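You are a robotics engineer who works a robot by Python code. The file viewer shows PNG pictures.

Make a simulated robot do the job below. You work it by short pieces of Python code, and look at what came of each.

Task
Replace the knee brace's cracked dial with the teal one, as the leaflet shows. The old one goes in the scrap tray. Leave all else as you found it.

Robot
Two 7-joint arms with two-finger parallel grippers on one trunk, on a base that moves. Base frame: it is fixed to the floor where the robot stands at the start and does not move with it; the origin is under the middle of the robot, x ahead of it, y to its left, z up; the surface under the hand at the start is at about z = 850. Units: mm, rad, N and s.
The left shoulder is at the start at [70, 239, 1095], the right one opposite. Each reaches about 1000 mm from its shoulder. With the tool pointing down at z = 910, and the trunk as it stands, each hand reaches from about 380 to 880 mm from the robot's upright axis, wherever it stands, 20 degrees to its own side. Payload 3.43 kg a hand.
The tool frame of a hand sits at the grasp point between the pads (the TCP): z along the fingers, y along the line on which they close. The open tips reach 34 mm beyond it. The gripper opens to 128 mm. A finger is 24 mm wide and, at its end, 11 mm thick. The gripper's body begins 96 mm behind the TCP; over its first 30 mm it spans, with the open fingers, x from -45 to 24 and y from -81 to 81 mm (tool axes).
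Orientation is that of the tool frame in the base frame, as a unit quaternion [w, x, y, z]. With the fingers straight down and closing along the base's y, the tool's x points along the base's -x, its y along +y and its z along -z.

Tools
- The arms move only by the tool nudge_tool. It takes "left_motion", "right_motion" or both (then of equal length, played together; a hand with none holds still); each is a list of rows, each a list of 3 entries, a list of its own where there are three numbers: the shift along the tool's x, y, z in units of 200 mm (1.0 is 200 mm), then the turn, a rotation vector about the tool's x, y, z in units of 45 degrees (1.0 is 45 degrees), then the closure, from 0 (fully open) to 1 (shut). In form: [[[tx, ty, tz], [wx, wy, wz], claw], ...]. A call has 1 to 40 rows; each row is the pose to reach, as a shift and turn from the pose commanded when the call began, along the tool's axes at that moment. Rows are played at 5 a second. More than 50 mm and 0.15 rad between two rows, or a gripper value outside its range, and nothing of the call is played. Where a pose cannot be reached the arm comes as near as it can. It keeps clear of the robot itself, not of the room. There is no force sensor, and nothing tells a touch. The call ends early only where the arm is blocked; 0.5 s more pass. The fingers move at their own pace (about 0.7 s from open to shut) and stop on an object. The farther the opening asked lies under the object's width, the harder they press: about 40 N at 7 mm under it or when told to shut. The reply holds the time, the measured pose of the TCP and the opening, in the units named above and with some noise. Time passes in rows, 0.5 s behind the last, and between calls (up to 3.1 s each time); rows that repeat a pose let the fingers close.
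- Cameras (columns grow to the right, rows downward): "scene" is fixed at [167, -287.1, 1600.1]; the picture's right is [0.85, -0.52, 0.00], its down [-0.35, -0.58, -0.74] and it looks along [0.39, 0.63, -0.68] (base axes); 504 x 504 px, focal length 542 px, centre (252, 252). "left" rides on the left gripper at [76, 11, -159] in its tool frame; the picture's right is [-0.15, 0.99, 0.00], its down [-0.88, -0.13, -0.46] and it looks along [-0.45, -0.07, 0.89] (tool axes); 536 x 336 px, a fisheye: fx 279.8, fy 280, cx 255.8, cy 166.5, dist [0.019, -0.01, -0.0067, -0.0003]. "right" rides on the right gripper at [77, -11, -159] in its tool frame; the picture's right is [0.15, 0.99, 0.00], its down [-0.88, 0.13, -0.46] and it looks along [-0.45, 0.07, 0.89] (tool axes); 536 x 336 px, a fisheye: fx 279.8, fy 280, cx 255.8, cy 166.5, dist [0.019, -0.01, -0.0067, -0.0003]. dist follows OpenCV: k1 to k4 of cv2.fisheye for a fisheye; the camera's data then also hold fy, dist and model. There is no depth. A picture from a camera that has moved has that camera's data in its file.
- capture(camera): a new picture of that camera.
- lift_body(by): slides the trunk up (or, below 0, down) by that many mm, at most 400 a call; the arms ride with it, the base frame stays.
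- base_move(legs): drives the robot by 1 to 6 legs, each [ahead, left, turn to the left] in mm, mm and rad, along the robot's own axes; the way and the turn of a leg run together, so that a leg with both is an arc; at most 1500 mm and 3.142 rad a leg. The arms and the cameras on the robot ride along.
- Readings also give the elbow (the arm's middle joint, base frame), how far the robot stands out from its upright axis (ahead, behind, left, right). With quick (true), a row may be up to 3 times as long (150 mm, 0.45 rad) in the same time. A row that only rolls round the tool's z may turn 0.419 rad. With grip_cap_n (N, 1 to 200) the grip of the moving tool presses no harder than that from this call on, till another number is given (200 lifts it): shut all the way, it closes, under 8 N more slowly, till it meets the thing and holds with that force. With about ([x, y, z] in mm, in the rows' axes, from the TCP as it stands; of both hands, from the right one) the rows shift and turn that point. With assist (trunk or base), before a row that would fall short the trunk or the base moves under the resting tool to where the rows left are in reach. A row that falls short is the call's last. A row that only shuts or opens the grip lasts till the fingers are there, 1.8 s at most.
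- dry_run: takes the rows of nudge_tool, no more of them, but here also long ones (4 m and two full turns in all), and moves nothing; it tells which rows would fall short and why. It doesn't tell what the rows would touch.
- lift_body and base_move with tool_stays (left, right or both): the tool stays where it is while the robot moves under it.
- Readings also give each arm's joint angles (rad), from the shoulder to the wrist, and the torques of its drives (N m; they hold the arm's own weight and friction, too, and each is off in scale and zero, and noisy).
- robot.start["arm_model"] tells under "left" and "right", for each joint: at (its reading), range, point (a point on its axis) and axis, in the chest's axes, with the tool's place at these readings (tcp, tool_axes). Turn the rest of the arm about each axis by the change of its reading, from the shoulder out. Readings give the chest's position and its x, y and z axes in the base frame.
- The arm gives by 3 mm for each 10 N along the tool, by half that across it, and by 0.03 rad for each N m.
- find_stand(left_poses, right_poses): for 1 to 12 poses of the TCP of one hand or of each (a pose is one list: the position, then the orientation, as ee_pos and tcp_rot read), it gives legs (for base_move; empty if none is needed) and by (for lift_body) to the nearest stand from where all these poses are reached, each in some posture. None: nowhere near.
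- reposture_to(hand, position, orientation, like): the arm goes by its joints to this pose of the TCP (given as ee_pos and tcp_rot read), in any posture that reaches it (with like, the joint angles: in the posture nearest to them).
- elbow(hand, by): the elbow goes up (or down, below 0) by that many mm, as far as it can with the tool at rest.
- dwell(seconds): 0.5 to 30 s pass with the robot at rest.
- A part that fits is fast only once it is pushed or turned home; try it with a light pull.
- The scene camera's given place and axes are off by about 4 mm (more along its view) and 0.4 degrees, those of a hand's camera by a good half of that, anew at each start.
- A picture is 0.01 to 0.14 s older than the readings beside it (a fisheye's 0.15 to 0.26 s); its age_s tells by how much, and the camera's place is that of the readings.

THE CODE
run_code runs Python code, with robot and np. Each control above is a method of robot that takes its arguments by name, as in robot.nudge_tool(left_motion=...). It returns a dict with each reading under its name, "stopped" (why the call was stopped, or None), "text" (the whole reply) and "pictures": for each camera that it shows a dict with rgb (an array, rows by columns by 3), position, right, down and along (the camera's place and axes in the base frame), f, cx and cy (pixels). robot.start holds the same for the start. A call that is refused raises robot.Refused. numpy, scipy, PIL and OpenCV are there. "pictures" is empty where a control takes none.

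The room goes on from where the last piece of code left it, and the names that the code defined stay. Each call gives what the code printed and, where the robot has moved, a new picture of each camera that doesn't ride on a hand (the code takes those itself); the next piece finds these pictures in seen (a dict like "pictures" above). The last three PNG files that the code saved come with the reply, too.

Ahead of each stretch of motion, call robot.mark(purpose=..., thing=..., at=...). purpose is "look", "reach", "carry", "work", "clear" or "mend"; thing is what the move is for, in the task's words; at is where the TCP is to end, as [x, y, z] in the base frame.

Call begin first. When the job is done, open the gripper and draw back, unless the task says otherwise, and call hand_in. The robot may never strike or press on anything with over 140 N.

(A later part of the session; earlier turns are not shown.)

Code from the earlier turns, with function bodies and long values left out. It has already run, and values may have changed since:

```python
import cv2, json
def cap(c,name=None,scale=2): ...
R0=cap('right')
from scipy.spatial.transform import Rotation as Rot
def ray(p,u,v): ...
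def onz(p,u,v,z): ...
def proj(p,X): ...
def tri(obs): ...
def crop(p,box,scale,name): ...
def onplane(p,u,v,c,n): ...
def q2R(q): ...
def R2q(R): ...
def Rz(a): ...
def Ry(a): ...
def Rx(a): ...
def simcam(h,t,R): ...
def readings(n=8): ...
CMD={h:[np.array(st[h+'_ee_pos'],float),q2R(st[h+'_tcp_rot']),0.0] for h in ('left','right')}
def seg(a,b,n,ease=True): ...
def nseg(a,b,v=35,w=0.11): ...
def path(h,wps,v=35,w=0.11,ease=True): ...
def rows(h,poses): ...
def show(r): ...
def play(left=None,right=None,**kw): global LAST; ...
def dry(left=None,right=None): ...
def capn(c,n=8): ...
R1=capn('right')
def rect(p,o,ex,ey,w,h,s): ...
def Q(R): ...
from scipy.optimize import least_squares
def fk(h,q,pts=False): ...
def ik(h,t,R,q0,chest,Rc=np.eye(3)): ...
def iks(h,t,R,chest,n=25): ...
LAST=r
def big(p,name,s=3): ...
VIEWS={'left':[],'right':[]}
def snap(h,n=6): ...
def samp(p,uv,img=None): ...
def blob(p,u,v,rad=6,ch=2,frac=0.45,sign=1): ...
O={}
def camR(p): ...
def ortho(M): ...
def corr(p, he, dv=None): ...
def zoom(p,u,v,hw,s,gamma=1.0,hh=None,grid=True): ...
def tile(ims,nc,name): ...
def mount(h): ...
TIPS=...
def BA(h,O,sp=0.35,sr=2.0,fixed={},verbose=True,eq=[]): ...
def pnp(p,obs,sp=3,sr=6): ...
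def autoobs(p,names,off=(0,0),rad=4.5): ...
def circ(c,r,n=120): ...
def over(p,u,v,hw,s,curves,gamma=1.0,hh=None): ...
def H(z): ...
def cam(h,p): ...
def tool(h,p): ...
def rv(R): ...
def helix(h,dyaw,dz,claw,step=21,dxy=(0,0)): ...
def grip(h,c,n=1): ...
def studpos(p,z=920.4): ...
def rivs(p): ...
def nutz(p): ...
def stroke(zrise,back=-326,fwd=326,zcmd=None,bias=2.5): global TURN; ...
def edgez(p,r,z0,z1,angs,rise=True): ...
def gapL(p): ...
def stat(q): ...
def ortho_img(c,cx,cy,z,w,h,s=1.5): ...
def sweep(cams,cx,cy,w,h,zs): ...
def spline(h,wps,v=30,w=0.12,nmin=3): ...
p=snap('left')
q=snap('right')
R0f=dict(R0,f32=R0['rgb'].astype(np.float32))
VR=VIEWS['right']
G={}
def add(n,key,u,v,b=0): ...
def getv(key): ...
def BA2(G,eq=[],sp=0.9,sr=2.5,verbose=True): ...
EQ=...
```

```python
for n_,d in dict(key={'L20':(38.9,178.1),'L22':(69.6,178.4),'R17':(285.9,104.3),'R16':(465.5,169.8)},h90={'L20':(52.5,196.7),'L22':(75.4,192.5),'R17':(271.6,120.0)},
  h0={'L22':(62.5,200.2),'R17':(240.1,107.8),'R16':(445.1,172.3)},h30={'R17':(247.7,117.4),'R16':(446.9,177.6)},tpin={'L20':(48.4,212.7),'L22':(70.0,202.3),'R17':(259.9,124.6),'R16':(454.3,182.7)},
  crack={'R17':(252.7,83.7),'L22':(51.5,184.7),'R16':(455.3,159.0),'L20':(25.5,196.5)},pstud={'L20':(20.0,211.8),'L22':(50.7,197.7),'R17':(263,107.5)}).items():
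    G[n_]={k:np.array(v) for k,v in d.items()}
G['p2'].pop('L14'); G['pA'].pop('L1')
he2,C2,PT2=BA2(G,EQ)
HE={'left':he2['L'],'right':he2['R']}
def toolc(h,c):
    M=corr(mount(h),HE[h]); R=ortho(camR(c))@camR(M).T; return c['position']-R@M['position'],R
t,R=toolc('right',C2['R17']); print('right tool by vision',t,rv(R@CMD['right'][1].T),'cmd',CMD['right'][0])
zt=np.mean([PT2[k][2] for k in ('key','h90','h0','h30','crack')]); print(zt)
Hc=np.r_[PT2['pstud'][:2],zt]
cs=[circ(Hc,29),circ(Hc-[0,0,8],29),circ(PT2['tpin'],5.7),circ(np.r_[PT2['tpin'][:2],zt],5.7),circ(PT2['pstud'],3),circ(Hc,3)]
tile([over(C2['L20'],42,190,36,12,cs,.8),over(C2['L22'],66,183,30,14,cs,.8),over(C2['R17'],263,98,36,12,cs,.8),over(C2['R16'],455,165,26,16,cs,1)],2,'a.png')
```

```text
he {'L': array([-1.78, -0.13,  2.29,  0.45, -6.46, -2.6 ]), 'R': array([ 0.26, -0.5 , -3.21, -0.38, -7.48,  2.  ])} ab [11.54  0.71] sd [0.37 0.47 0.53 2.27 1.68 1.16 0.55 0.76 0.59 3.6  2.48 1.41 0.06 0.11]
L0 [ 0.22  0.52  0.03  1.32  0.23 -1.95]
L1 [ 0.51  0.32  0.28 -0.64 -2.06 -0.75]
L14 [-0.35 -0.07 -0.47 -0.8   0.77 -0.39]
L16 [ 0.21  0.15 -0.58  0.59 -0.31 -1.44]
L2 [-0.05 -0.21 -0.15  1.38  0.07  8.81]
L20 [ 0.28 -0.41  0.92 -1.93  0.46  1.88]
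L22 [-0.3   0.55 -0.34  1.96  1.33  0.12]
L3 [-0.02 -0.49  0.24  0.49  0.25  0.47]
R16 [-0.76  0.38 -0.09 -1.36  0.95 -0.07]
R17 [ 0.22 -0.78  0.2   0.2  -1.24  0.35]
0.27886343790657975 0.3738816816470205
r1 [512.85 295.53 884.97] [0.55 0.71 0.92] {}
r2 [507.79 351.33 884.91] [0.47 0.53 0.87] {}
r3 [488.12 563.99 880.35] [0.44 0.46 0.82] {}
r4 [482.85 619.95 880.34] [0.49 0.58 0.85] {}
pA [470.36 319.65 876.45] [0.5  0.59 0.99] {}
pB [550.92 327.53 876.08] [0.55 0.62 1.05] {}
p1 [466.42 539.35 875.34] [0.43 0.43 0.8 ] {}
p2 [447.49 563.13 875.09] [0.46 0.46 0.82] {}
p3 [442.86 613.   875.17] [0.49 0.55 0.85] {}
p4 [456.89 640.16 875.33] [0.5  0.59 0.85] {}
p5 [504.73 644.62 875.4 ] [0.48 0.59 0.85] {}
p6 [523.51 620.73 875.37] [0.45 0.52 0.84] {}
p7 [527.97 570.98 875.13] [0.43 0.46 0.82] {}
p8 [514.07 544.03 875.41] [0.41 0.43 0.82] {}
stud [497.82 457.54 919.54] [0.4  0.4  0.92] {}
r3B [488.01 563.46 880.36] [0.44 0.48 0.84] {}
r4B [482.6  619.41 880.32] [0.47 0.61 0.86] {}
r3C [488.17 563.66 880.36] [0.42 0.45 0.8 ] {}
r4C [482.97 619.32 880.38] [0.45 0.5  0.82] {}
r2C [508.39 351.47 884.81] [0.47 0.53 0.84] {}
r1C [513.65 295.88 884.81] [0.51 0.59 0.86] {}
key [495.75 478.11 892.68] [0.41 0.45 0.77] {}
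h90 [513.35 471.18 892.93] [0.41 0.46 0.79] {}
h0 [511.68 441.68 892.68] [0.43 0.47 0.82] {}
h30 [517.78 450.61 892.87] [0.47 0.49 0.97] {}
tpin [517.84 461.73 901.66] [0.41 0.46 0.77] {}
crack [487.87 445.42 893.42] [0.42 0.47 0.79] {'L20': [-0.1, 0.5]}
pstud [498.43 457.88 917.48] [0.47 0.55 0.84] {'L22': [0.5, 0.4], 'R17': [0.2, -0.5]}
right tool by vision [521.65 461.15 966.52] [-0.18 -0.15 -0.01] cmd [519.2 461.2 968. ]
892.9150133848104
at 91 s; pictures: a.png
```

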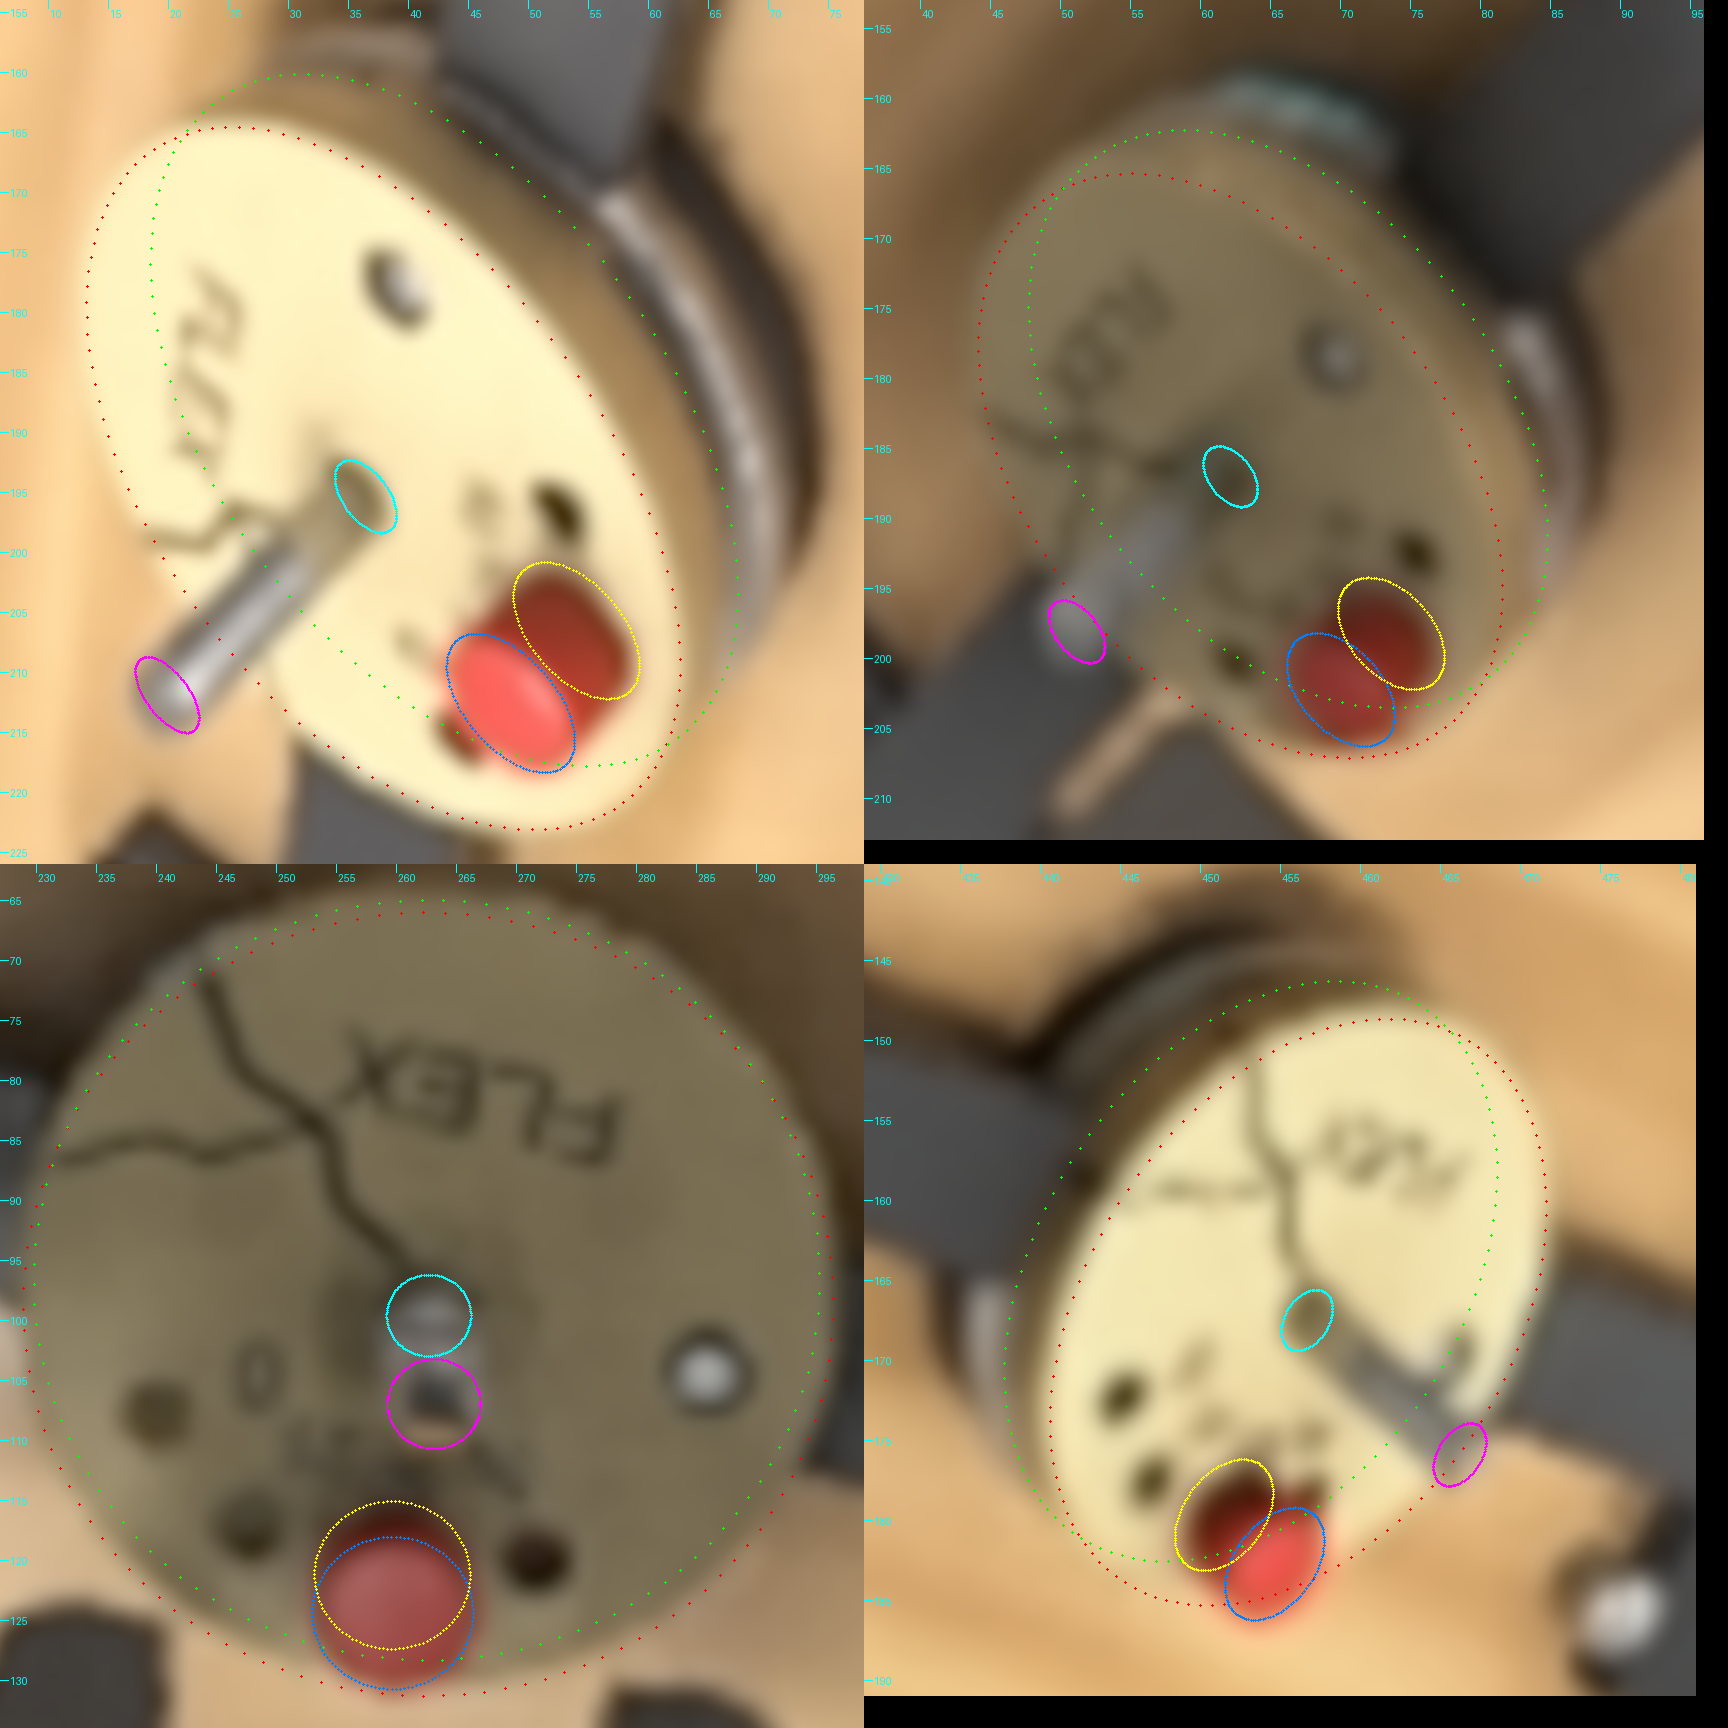

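```python
LM={n:PT2[n] for n in ['pA','pB']+['p%d'%i for i in range(1,9)]+['r1C','r2C','r3C','r4C']}
def patch(c,X,hw=7,s=4):
    a=np.arange(-hw,hw+1e-6,1/s); Xs=np.stack(np.broadcast_arrays(X[0]+a[:,None],X[1]+a[None,:],X[2]+0*a[None,:]),-1)
    return samp(c,proj(c,Xs),c['f32'][...,2]).astype(np.float32)
def discfit(c,X,r,srch=3.0,s=5,sign=1,ch=2,ring=1.8):
    """centre of a flat disc of radius r near X, by its edge in the plane z=X[2]"""
    hw=r+ring+srch+.5; a=np.arange(-hw,hw+1e-6,1/s); Xs=np.stack(np.broadcast_arrays(X[0]+a[:,None],X[1]+a[None,:],X[2]+0*a[None,:]),-1)
    g=c['f32'][...,ch] if isinstance(ch,int) else c['f32']@np.array(ch,np.float32)
    I=sign*samp(c,proj(c,Xs),g).astype(np.float32)
    b=np.arange(-int((r+ring)*s),int((r+ring)*s)+1)/s; rr=np.hypot(b[:,None],b[None,:])
    T=np.clip((r-rr)/0.8+.5,0,1).astype(np.float32); Mk=(rr<=r+ring).astype(np.float32)
    Tz=(T-(T*Mk).sum()/Mk.sum())*Mk
    num=cv2.matchTemplate(I,Tz,cv2.TM_CCORR); m1=cv2.matchTemplate(I,Mk,cv2.TM_CCORR); m2=cv2.matchTemplate(I*I,Mk,cv2.TM_CCORR)
    sc=num/np.sqrt(np.maximum(m2-m1**2/Mk.sum(),1e-3)*(Tz**2).sum())
    i,j=np.unravel_index(sc.argmax(),sc.shape)
    if not(0<i<sc.shape[0]-1 and 0<j<sc.shape[1]-1): return X,0.
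    di=.5*(sc[i-1,j]-sc[i+1,j])/(sc[i-1,j]-2*sc[i,j]+sc[i+1,j]); dj=.5*(sc[i,j-1]-sc[i,j+1])/(sc[i,j-1]-2*sc[i,j]+sc[i,j+1])
    off=(len(b)-1)/2
    return np.array([X[0]+a[0]+(i+di+off)/s,X[1]+a[0]+(j+dj+off)/s,X[2]]),float(sc.max())
def refine(h,p,verbose=True,use=None,extra=[]):
    c0=cam(h,p); t0,R0_=tool(h,p); obs=[]
    for n,X in LM.items():
        if use and n not in use: continue
        uv=proj(c0,X)
        if not(8<uv[0]<528 and 7<uv[1]<235): continue
        Y,sc=discfit(c0,X,3.5 if n[0]=='r' else 3.9)
        if sc>(0.85 if n[0]=='r' else 0.72): obs.append((n,X,proj(c0,Y),0.2 if n[0]=='r' else 0.5))
    obs+=extra
    def mk(x):
        c=dict(c0); Rr=Rot.from_rotvec(x[3:]/1000).as_matrix(); c['position']=t0+x[:3]+Rr@(c0['position']-t0)
        for k in('right','down','along'): c[k]=Rr@c0[k]
        return c
    f=lambda x:np.r_[np.concatenate([(proj(mk(x),X)-uv)/sg for n,X,uv,sg in obs]+[[]]),x[:3]/1.0,x[3:]/np.array([2,2,4.])]
    s=least_squares(f,np.zeros(6),loss='soft_l1',f_scale=1.5); c=mk(s.x); t,R=toolc(h,c)
    if verbose: print('refine',h,'tcp',t,'cmd',p['cmd'][0],'rot',rv(R@p['cmd'][1].T),'dx',s.x,{n:np.round(proj(c,X)-uv,1).tolist() for n,X,uv,sg in obs})
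    c['T'],c['TR']=t,R
    return c
c=refine('right',VR[17]); c=refine('left',getv('L22'))
r=play(right=path('right',[([516.0,461.8,930.3],CMD['right'][1],0.83,6)]))
q=snap('right'); p=snap('left'); c=refine('right',q)
Y,sc=discfit(c,PT2['tpin'],5.5,ch=[1,-1,0]); print(Y,sc,'pin in tool',c['TR'].T@(Y-c['T']))
tile([over(c,260,130,40,10,[circ(PT2['tpin'],5.5)],.7),zoom(p,66,190,30,13,.7)],2,'a.png')
```

```text
refine right tcp [521.65 461.2  966.71] cmd [519.2 461.2 968. ] rot [-0.21 -0.06  0.03] dx [ 0.41 -0.66  0.5  -0.37  0.27  0.93] {'pA': [-0.6, -0.2], 'pB': [0.3, -0.6], 'p1': [-0.1, -0.3], 'p2': [-0.2, -0.4], 'p3': [-0.2, -0.4], 'p6': [0.2, -0.1], 'p7': [0.1, -0.5], 'p8': [0.1, -0.3], 'r1C': [0.0, 0.0], 'r2C': [-0.0, 0.1], 'r3C': [0.1, 0.2], 'r4C': [-0.1, 0.2]}
refine left tcp [545.76 699.62 972.58] cmd [545. 700. 975.] rot [-0.25 -0.14 -0.11] dx [-0.66  1.02 -0.53  0.81  0.73 -0.09] {'pA': [-0.5, 0.1], 'p1': [-0.2, -0.0], 'p2': [-0.2, -0.1], 'p3': [0.1, -0.1], 'p4': [0.2, -0.0], 'p5': [-0.1, -0.3], 'p6': [0.1, -0.6], 'p7': [0.1, -0.7], 'p8': [-0.1, -0.3], 'r1C': [0.1, -0.0], 'r3C': [-0.1, 0.1], 'r4C': [0.1, 0.1]}
t 92.9 stopped None
left [546.2 698.9 973.1] err [ 1.2 -1.1 -1.9] rot err deg [-0.38 -0.17 -0.04] w 74.5 q [1.862, 1.117, -1.641, 1.787, 1.737, -1.724, 0.325] tq [19.79, -5.9, 8.81, -1.49, 0.31, -0.04, 0.3]
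right [517.7 464.2 930.8] err [1.7 2.4 0.5] rot err deg [-0.45 -0.16 -0.19] w 22.8 q [1.709, -0.148, -1.532, 1.384, -1.445, 1.614, -1.778] tq [27.44, 0.69, 9.36, -0.3, -0.04, -0.22, 0.01]
right 18 cam in tool [  75.08  -10.29 -158.82] [147. 989.  -4.] [-451.   71.  890.]
left 23 cam in tool [  75.85   11.14 -159.04] [-147.  989.   -1.] [-450.  -66.  891.]
refine right tcp [518.09 464.28 931.47] cmd [516.  461.8 930.3] rot [-0.16 -0.19 -0.02] dx [-0.88 -1.84  0.82  0.64 -0.16  1.73] {'p1': [-0.2, -0.6], 'p2': [-0.2, -0.7], 'p3': [-0.1, -0.6], 'p4': [-0.2, -0.6], 'p5': [0.3, 0.2], 'p6': [0.0, 0.3], 'p7': [0.1, -0.1], 'p8': [-0.1, -0.2], 'r3C': [0.0, 0.1], 'r4C': [0.0, 0.3]}
[517.71 462.61 901.66] 0.8167214393615723 pin in tool [ 0.75 -1.48 29.81]
at 93 s; pictures: scene, a.png
```

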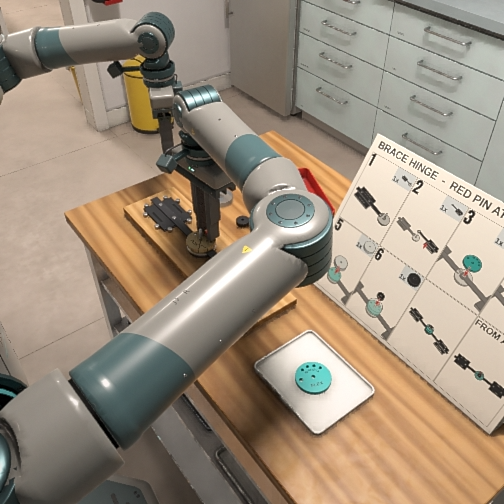

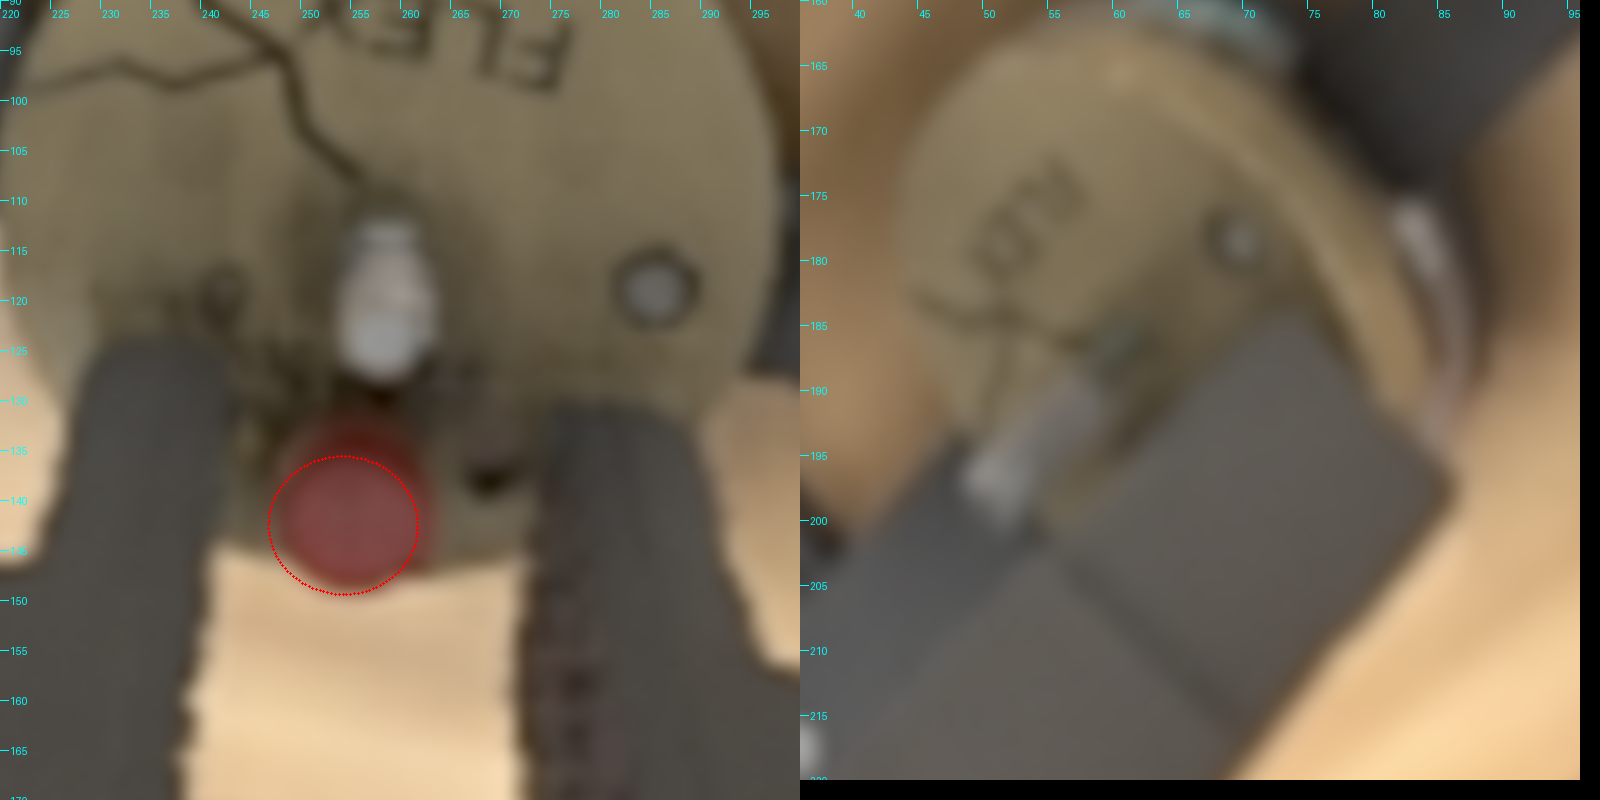

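```python
c0=cam('right',q)
for n in ('r1C','r2C','pA','pB'): print(n,proj(c0,LM[n]),discfit(c0,LM[n],3.5,srch=5))
import inspect
def refine(h,p,verbose=True,use=None,extra=[]):
    c0=cam(h,p); t0,R0_=tool(h,p); obs=[]
    for n,X in LM.items():
        if use and n not in use: continue
        uv=proj(c0,X)
        if not(8<uv[0]<528 and 7<uv[1]<235): continue
        Y,sc=discfit(c0,X,3.5 if n[0]=='r' else 3.9,srch=5)
        if sc>(0.85 if n[0]=='r' else 0.72): obs.append((n,X,proj(c0,Y),0.2 if n[0]=='r' else 0.6))
    obs+=extra
    def mk(x):
        c=dict(c0); Rr=Rot.from_rotvec(x[3:]/1000).as_matrix(); c['position']=t0+x[:3]+Rr@(c0['position']-t0)
        for k in('right','down','along'): c[k]=Rr@c0[k]
        return c
    f=lambda x:np.r_[np.concatenate([(proj(mk(x),X)-uv)/sg for n,X,uv,sg in obs]+[[]]),x[:3]/1.2,x[3:]/np.array([2,2,4.])]
    s=least_squares(f,np.zeros(6),loss='soft_l1',f_scale=1.5); c=mk(s.x); t,R=toolc(h,c)
    if verbose: print('refine',h,'tcp',t,'cmd',p['cmd'][0],'rot',rv(R@p['cmd'][1].T),'dx',s.x,{n:np.round(proj(c,X)-uv,1).tolist() for n,X,uv,sg in obs})
    c['T'],c['TR']=t,R
    return c
c=refine('right',q); Y,sc=discfit(c,PT2['tpin'],5.5,ch=[1,-1,0]); print(Y,sc,'pin in tool',c['TR'].T@(Y-c['T']))
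```

```text
r1C [70.04 76.15] (array([513.58, 300.01, 884.81]), 0.9231401085853577)
r2C [125.07  84.02] (array([508.32, 355.19, 884.81]), 0.9390799403190613)
pA [105.17  30.09] (array([471.29, 324.99, 876.45]), 0.8029511570930481)
pB [ 99.79 121.3 ] (array([551.05, 331.36, 876.08]), 0.8939754962921143)
refine right tcp [517.95 463.49 932.87] cmd [516.  461.8 930.3] rot [-0.23 -0.16  0.01] dx [-1.01 -2.64  2.23 -0.5   0.34  2.11] {'pA': [-0.9, -0.6], 'pB': [0.1, -0.6], 'p1': [0.0, -0.4], 'p2': [-0.1, -0.5], 'p3': [-0.3, -0.4], 'p4': [-0.4, -0.6], 'p5': [0.2, 0.0], 'p6': [0.0, 0.1], 'p7': [0.4, -0.4], 'p8': [0.2, -0.4], 'r1C': [0.1, -0.0], 'r2C': [-0.1, 0.1], 'r3C': [0.2, 0.0], 'r4C': [-0.1, 0.3]}
[518.15 461.98 901.66] 0.8169912695884705 pin in tool [ 0.14 -1.38 31.22]
at 93 s; pictures: none, as the robot has not moved
```

```python
t,R,_=CMD['right']; t1=t+[0,-2.2,-3.7]
r=play(right=[[t1,R,0.83],[t1,R,0.84],[t1,R,0.84],[t1,R,1.0],[t1,R,1.0],[t1,R,1.0]],grip_cap_n=30)
q=snap('right'); p=snap('left'); c=refine('right',q)
Y,sc=discfit(c,PT2['tpin'],5.5,ch=[1,-1,0]); print(Y,sc,'pin in tool',c['TR'].T@(Y-c['T']))
PIN_IN=dict(cmd=[t1.copy(),R.copy()],pic=q,cam=c,read=LAST['right_ee_pos'],tq=LAST['right_joint torques'])
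tile([over(c,260,130,40,10,[circ(PT2['tpin'],5.5)],.7),zoom(p,66,190,30,13,.7)],2,'a.png')
```

```text
t 94.9 stopped None
left [546.2 698.9 973.1] err [ 1.2 -1.1 -1.9] rot err deg [-0.38 -0.17 -0.04] w 74.5 q [1.862, 1.117, -1.641, 1.787, 1.737, -1.724, 0.325] tq [19.93, -5.75, 9.2, -1.3, 0.35, 0.02, 0.3]
right [517.5 461.2 928.9] err [1.5 1.6 2.3] rot err deg [ 0.1   0.12 -0.07] w 10.7 q [1.702, -0.138, -1.532, 1.396, -1.449, 1.607, -1.777] tq [25.49, 1.37, 8.78, 0.42, 0.17, 0.3, -0.06]
right 19 cam in tool [  75.51   -9.73 -158.68] [145. 989.  -0.] [-452.   67.  889.]
left 24 cam in tool [  75.85   11.14 -159.04] [-147.  989.   -1.] [-450.  -66.  891.]
refine right tcp [517.32 461.2  928.57] cmd [516.  459.6 926.6] rot [ 0.15 -0.   -0.03] dx [-1.33 -1.73 -0.13 -0.44  0.37  2.24] {'pA': [-1.0, -0.4], 'pB': [0.2, -0.6], 'p1': [-0.3, -0.5], 'p2': [-0.3, -0.6], 'p3': [-0.3, -0.8], 'p6': [0.3, -0.2], 'p7': [0.3, -0.5], 'p8': [0.1, -0.4], 'r1C': [0.1, -0.1], 'r2C': [-0.1, 0.2], 'r3C': [0.1, 0.2], 'r4C': [-0.1, 0.1]}
[517.01 461.89 901.66] 0.6405039429664612 pin in tool [ 0.2   0.67 26.92]
at 95 s; pictures: scene, a.png
```

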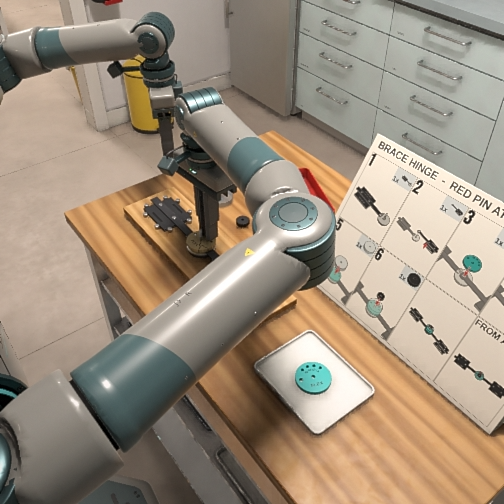

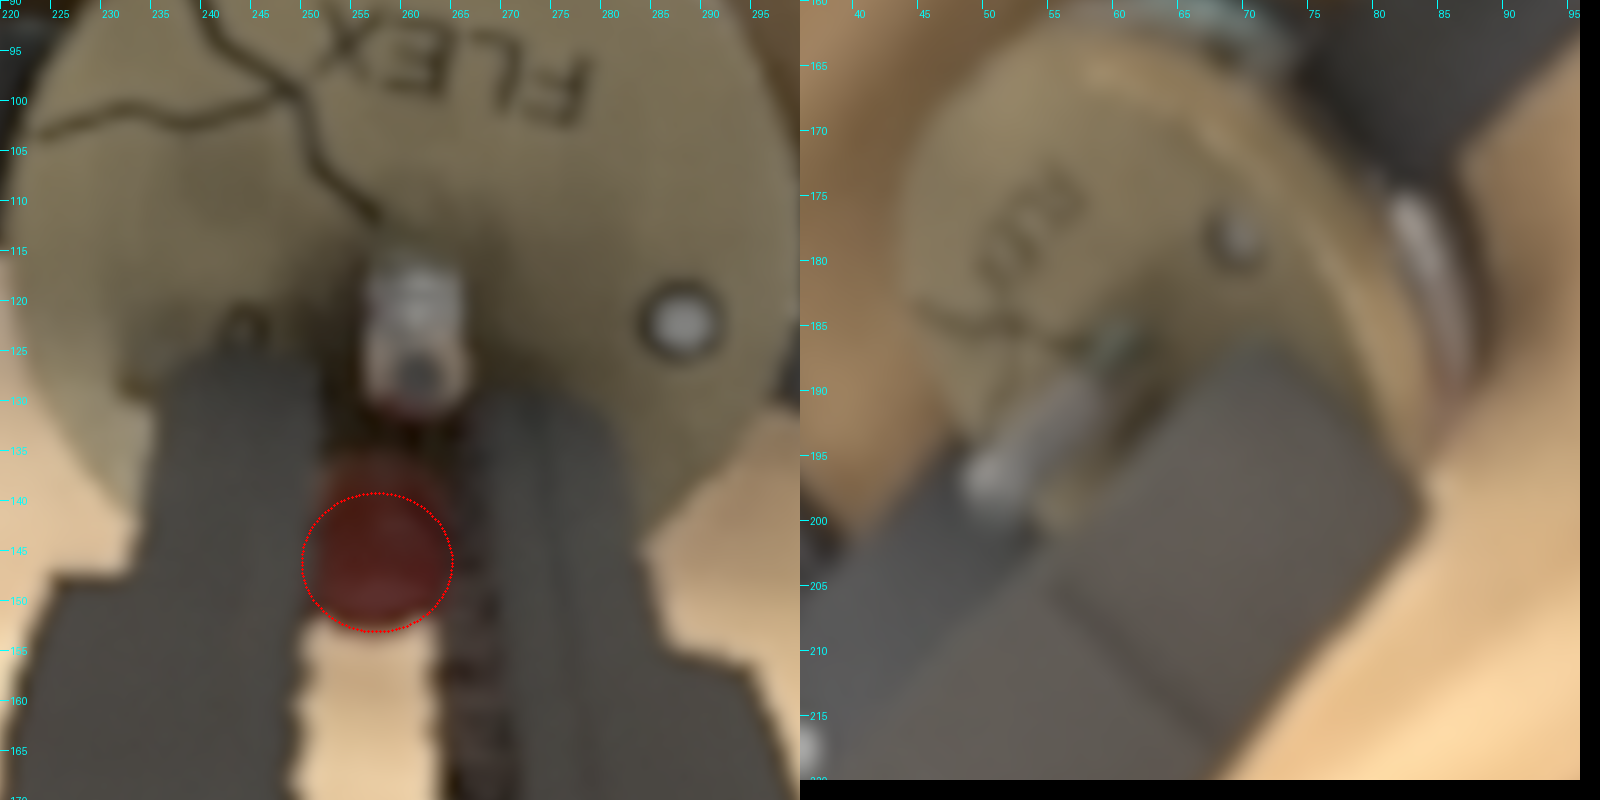

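```python
t,R,_=CMD['right']
robot.mark(purpose='carry',thing='red pin',at=[470,-150,1020])
r=play(right=path('right',[(t+[0.3,1.0,6],R,1.0,2),(t+[0.3,1.8,26],R,1.0,5)]))
q=snap('right'); p=snap('left'); c=refine('right',q); PIN_IN['pic_up']=q; PIN_IN['cam_up']=c
tile([over(c,260,120,45,10,[circ(np.r_[PT2['tpin'][:2],892.9],2.4)],.7),zoom(p,62,195,32,14,.7)],2,'a.png')
```

```text
t 96.9 stopped None
left [546.2 698.9 973.1] err [ 1.2 -1.1 -1.9] rot err deg [-0.38 -0.17 -0.04] w 74.5 q [1.862, 1.117, -1.641, 1.787, 1.737, -1.724, 0.325] tq [19.38, -6.61, 9.1, -0.76, 0.32, 0.16, 0.48]
right [518.  462.3 953.2] err [1.7 0.9 0.6] rot err deg [-0.01  0.11 -0.19] w 10.7 q [1.735, -0.147, -1.506, 1.375, -1.421, 1.639, -1.785] tq [28.06, 1.28, 9.99, -1.16, 0.1, -0.05, -0.04]
right 20 cam in tool [  75.91   -9.52 -159.25] [148. 989.   1.] [-451.   67.  890.]
left 25 cam in tool [  75.85   11.14 -159.04] [-147.  989.   -1.] [-450.  -66.  891.]
refine right tcp [517.63 462.23 953.23] cmd [516.3 461.4 952.6] rot [-0.04  0.06 -0.01] dx [-0.83 -1.93 -0.22 -0.29  0.41  1.09] {'pA': [-1.0, -0.6], 'pB': [0.2, -0.5], 'p1': [-0.2, -0.5], 'p2': [-0.3, -0.7], 'p3': [0.2, -0.4], 'p4': [-0.2, -0.4], 'p6': [0.4, -0.0], 'p7': [0.2, -0.5], 'p8': [-0.1, -0.2], 'r1C': [0.1, -0.0], 'r2C': [-0.1, 0.1], 'r3C': [0.1, 0.2], 'r4C': [-0.1, 0.1]}
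at 97 s; pictures: scene, a.png
```

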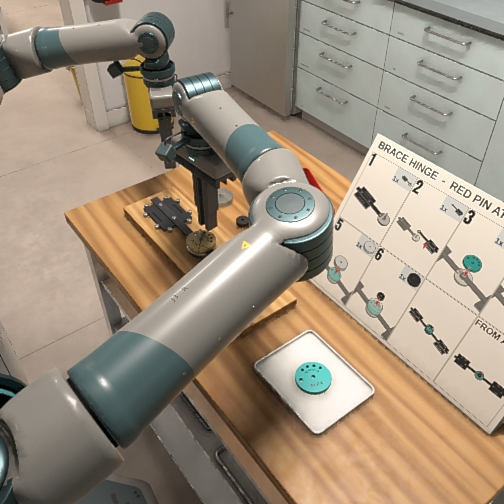

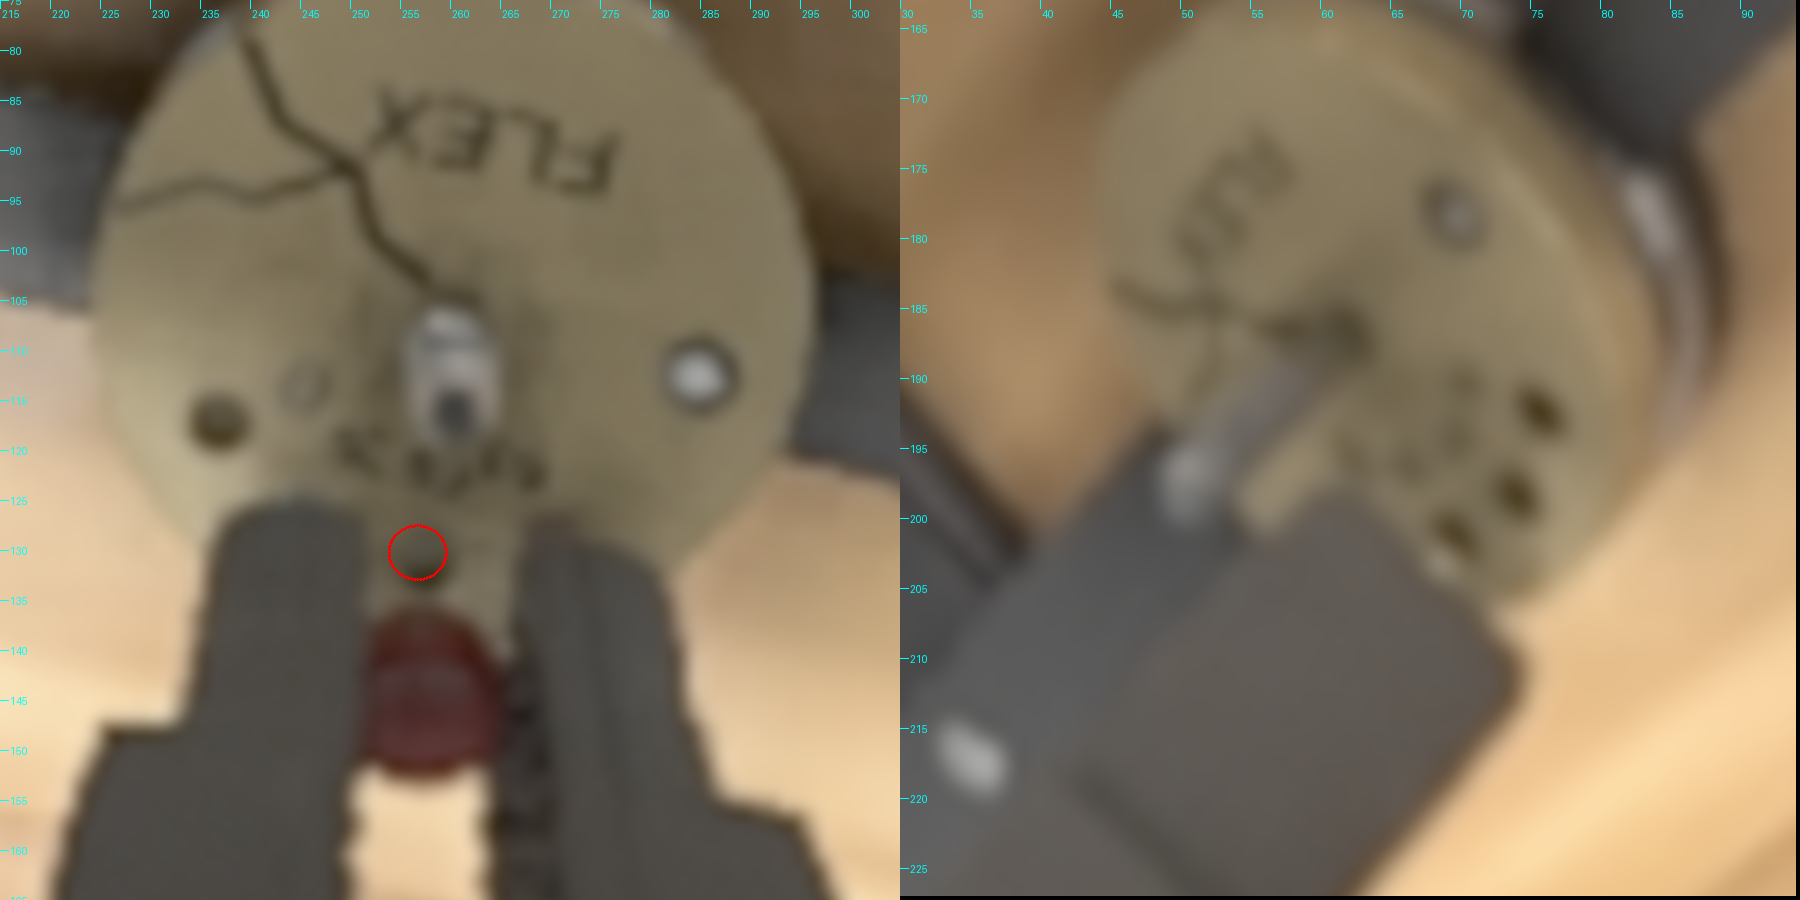

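```python
cl=refine('left',p,verbose=False); d=ray(cl,68.4,203.4); 
s_=(462.6-cl['position'][1])/d[1]; print('shank tip',cl['position']+s_*d)
pr=spline('right',[([517,440,985],10.4,1),([520,250,1010],10.4,1),([525,-130,1010],10.4,1)],v=38)
robot.mark(purpose='reach',thing='cracked dial',at=[497.5,457.5,920])
pl=spline('left',[([535,680,978],-28,0.42),([503,500,985],-76,0.4),([497.0,457.0,962],-84.7,0.4)],v=22)
print(len(pl),len(pr)); n=max(len(pl),len(pr)); pl=[list(CMD['left'])]*min(2,n-len(pl))+pl
dry(left=pl+[pl[-1]]*(n-len(pl)),right=pr+[pr[-1]]*(n-len(pr)))
r=play(left=pl,right=pr)
```

```text
shank tip [516.86 462.6  905.81]
14 18
every row is in reach
t 101.8 stopped None
left [497.3 458.5 964.9] err [0.3 1.5 2.9] rot err deg [-0.01  0.16 -0.19] w 76.4 q [1.796, 0.747, -1.557, 2.068, 1.794, -1.635, -0.157] tq [22.92, -1.83, 8.8, -1.38, 0.32, -0.1, 0.17]
right [ 525.1 -127.9 1011.6] err [0.1 2.1 1.6] rot err deg [ 0.1   0.12 -0.19] w 10.7 q [1.805, 1.1, -1.457, 1.866, -1.37, 1.843, -2.519] tq [19.83, -4.35, 9.25, -0.64, 0.2, -0.18, -0.06]
at 102 s; pictures: scene
```

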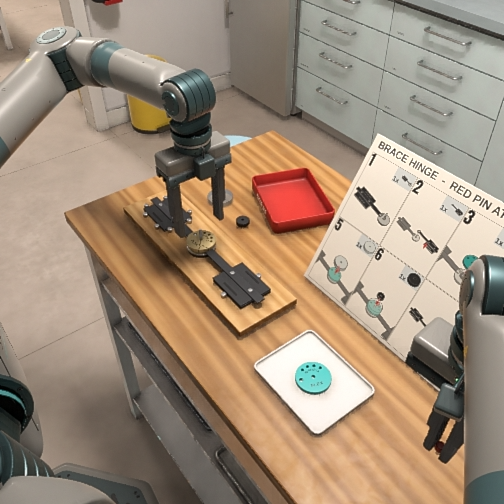

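```python
p=snap('left'); q=snap('right'); c=refine('left',p); big(p,'a.png'); big(q,'c.png')
Hc=np.array([497.5,457.5,892.9])
tile([over(c,258,122,45,12,[circ(Hc,29),circ(PT2['key'],3),circ(np.r_[Hc[:2],919.5],3)],.7)],1,'b.png')
```

```text
left 26 cam in tool [  75.64   11.73 -158.22] [-147.  989.   -2.] [-451.  -65.  890.]
right 21 cam in tool [  75.5   -10.49 -158.59] [150. 989.  -0.] [-449.   68.  891.]
refine left tcp [498.23 457.59 963.42] cmd [497. 457. 962.] rot [-0.08  0.04 -0.15] dx [ 0.08 -0.3  -0.69  0.01 -0.02  1.3 ] {'pB': [-0.4, 0.5], 'p1': [-0.1, 0.1], 'p8': [-0.1, 0.2], 'r2C': [0.1, -0.1]}
at 102 s; pictures: a.png, c.png, b.png
```

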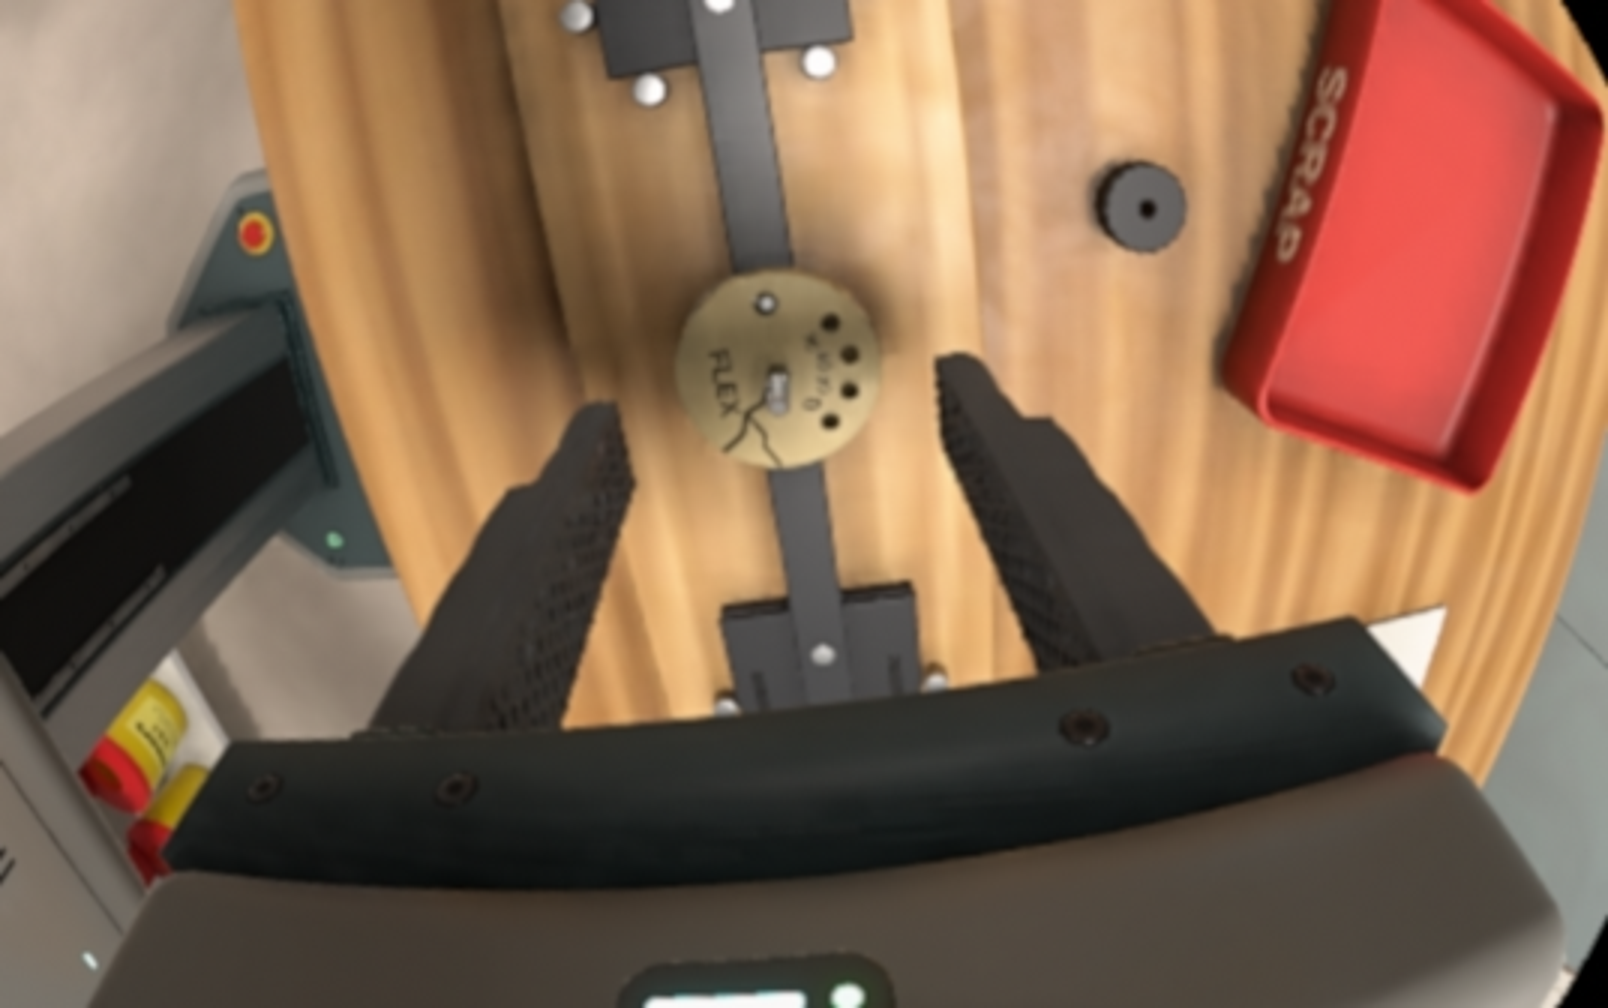

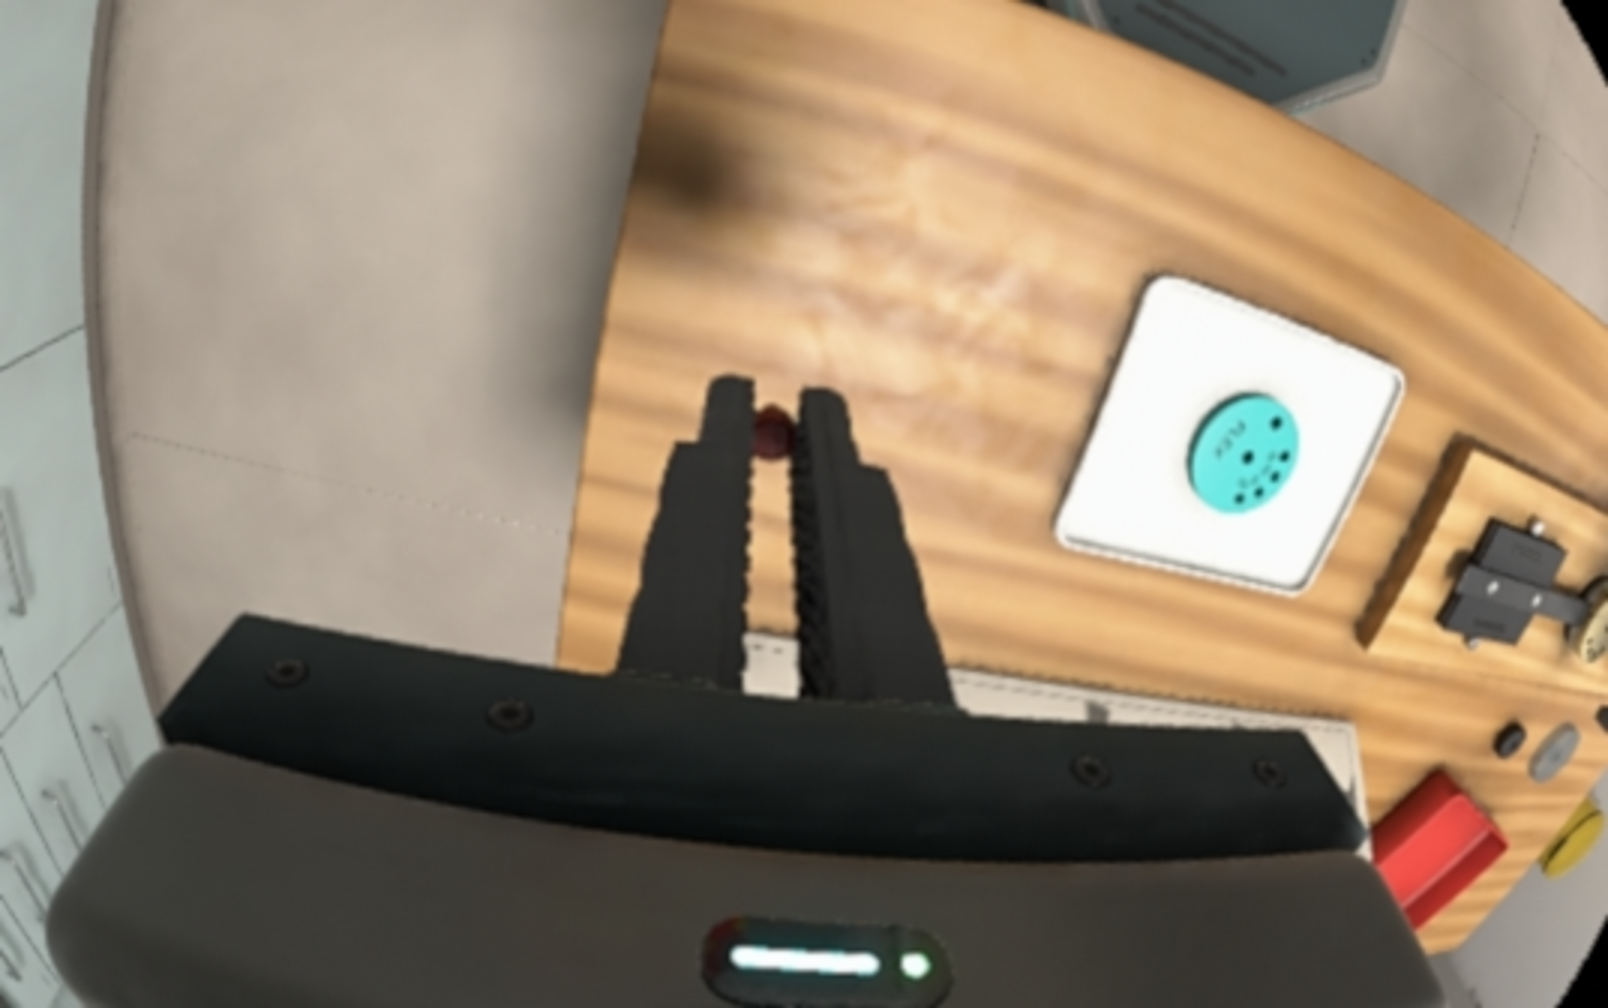

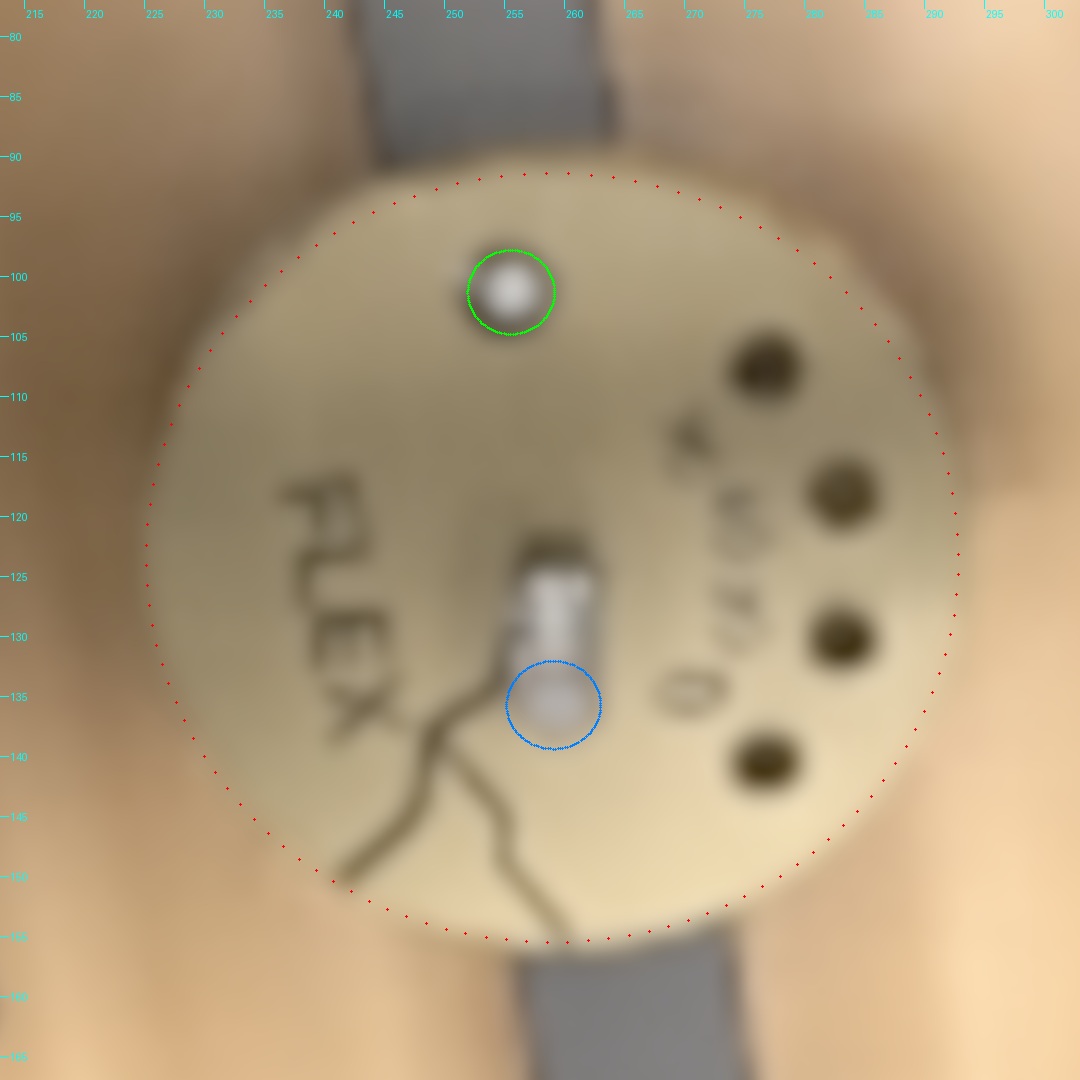

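```python
r=play(left=path('left',[([496.0,456.6,919.2],CMD['left'][1],0.46,6)]))
p=snap('left'); 
def darkhole(c,X,r=2.4): return discfit(c,X,r,srch=3,sign=-1,ch=1,ring=1.5)
DF={'h90':PT2['h90'],'h0':PT2['h0'],'h30':PT2['h30'],'h60':np.array([518.3,461.7,892.9])}
c26=refine('left',VIEWS['left'][26],False)
DF={k:darkhole(c26,np.r_[v[:2],892.9])[0] for k,v in DF.items()}; DF['key']=discfit(c26,np.r_[PT2['key'][:2],892.9],2.0,ch=2,ring=1.0)[0]; print(DF)
c0=cam('left',p); ex_=[]
for k in ('h90','h60','h30','h0'):
    Y,sc=darkhole(c0,DF[k]); print(k,Y-DF[k],sc)
    if sc>.8: ex_.append((k,DF[k],proj(c0,Y),0.25))
c=refine('left',p,extra=ex_)
tile([over(c,260,142,55,12,[circ(Hc,29),circ(PT2['key'],3),circ(np.r_[Hc[:2],919.5],3)],.7)],1,'b.png')
```

```text
t 103.6 stopped None
left [496.9 456.2 918.9] err [ 0.9 -0.4 -0.3] rot err deg [ 0.07  0.25 -0.19] w 69.7 q [1.721, 0.749, -1.588, 2.093, 1.709, -1.592, -0.141] tq [22.37, -1.67, 9.13, -1.09, 0.33, 0.16, 0.42]
right [ 525.1 -128.  1011.5] err [0.1 2.  1.5] rot err deg [ 0.1   0.12 -0.19] w 10.7 q [1.805, 1.1, -1.457, 1.866, -1.37, 1.843, -2.519] tq [18.85, -3.49, 9.0, -1.23, 0.02, -0.19, -0.04]
left 27 cam in tool [  76.22   12.05 -158.73] [-146.  989.    0.] [-448.  -66.  891.]
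{'h90': array([513.18, 471.63, 892.9 ]), 'h0': array([512.28, 442.2 , 892.9 ]), 'h30': array([518.  , 451.57, 892.9 ]), 'h60': array([518.38, 462.56, 892.9 ]), 'key': array([495.87, 478.38, 892.9 ])}
h90 [0.17 0.07 0.  ] 0.9312675595283508
h60 [-0.   -0.17  0.  ] 0.8816340565681458
h30 [-0.06  0.41  0.  ] 0.8923090696334839
h0 [-0.18  0.44  0.  ] 0.9363700151443481
refine left tcp [497.71 456.64 918.98] cmd [496.  456.6 919.2] rot [ 0.14  0.24 -0.05] dx [-0.03 -0.01  0.57 -0.36  0.01  2.63] {'p1': [-0.1, 0.1], 'p8': [0.1, 0.2], 'h90': [-0.2, -0.1], 'h60': [-0.0, -0.5], 'h30': [0.0, 0.2], 'h0': [0.2, 0.2]}
at 104 s; pictures: scene, b.png
```

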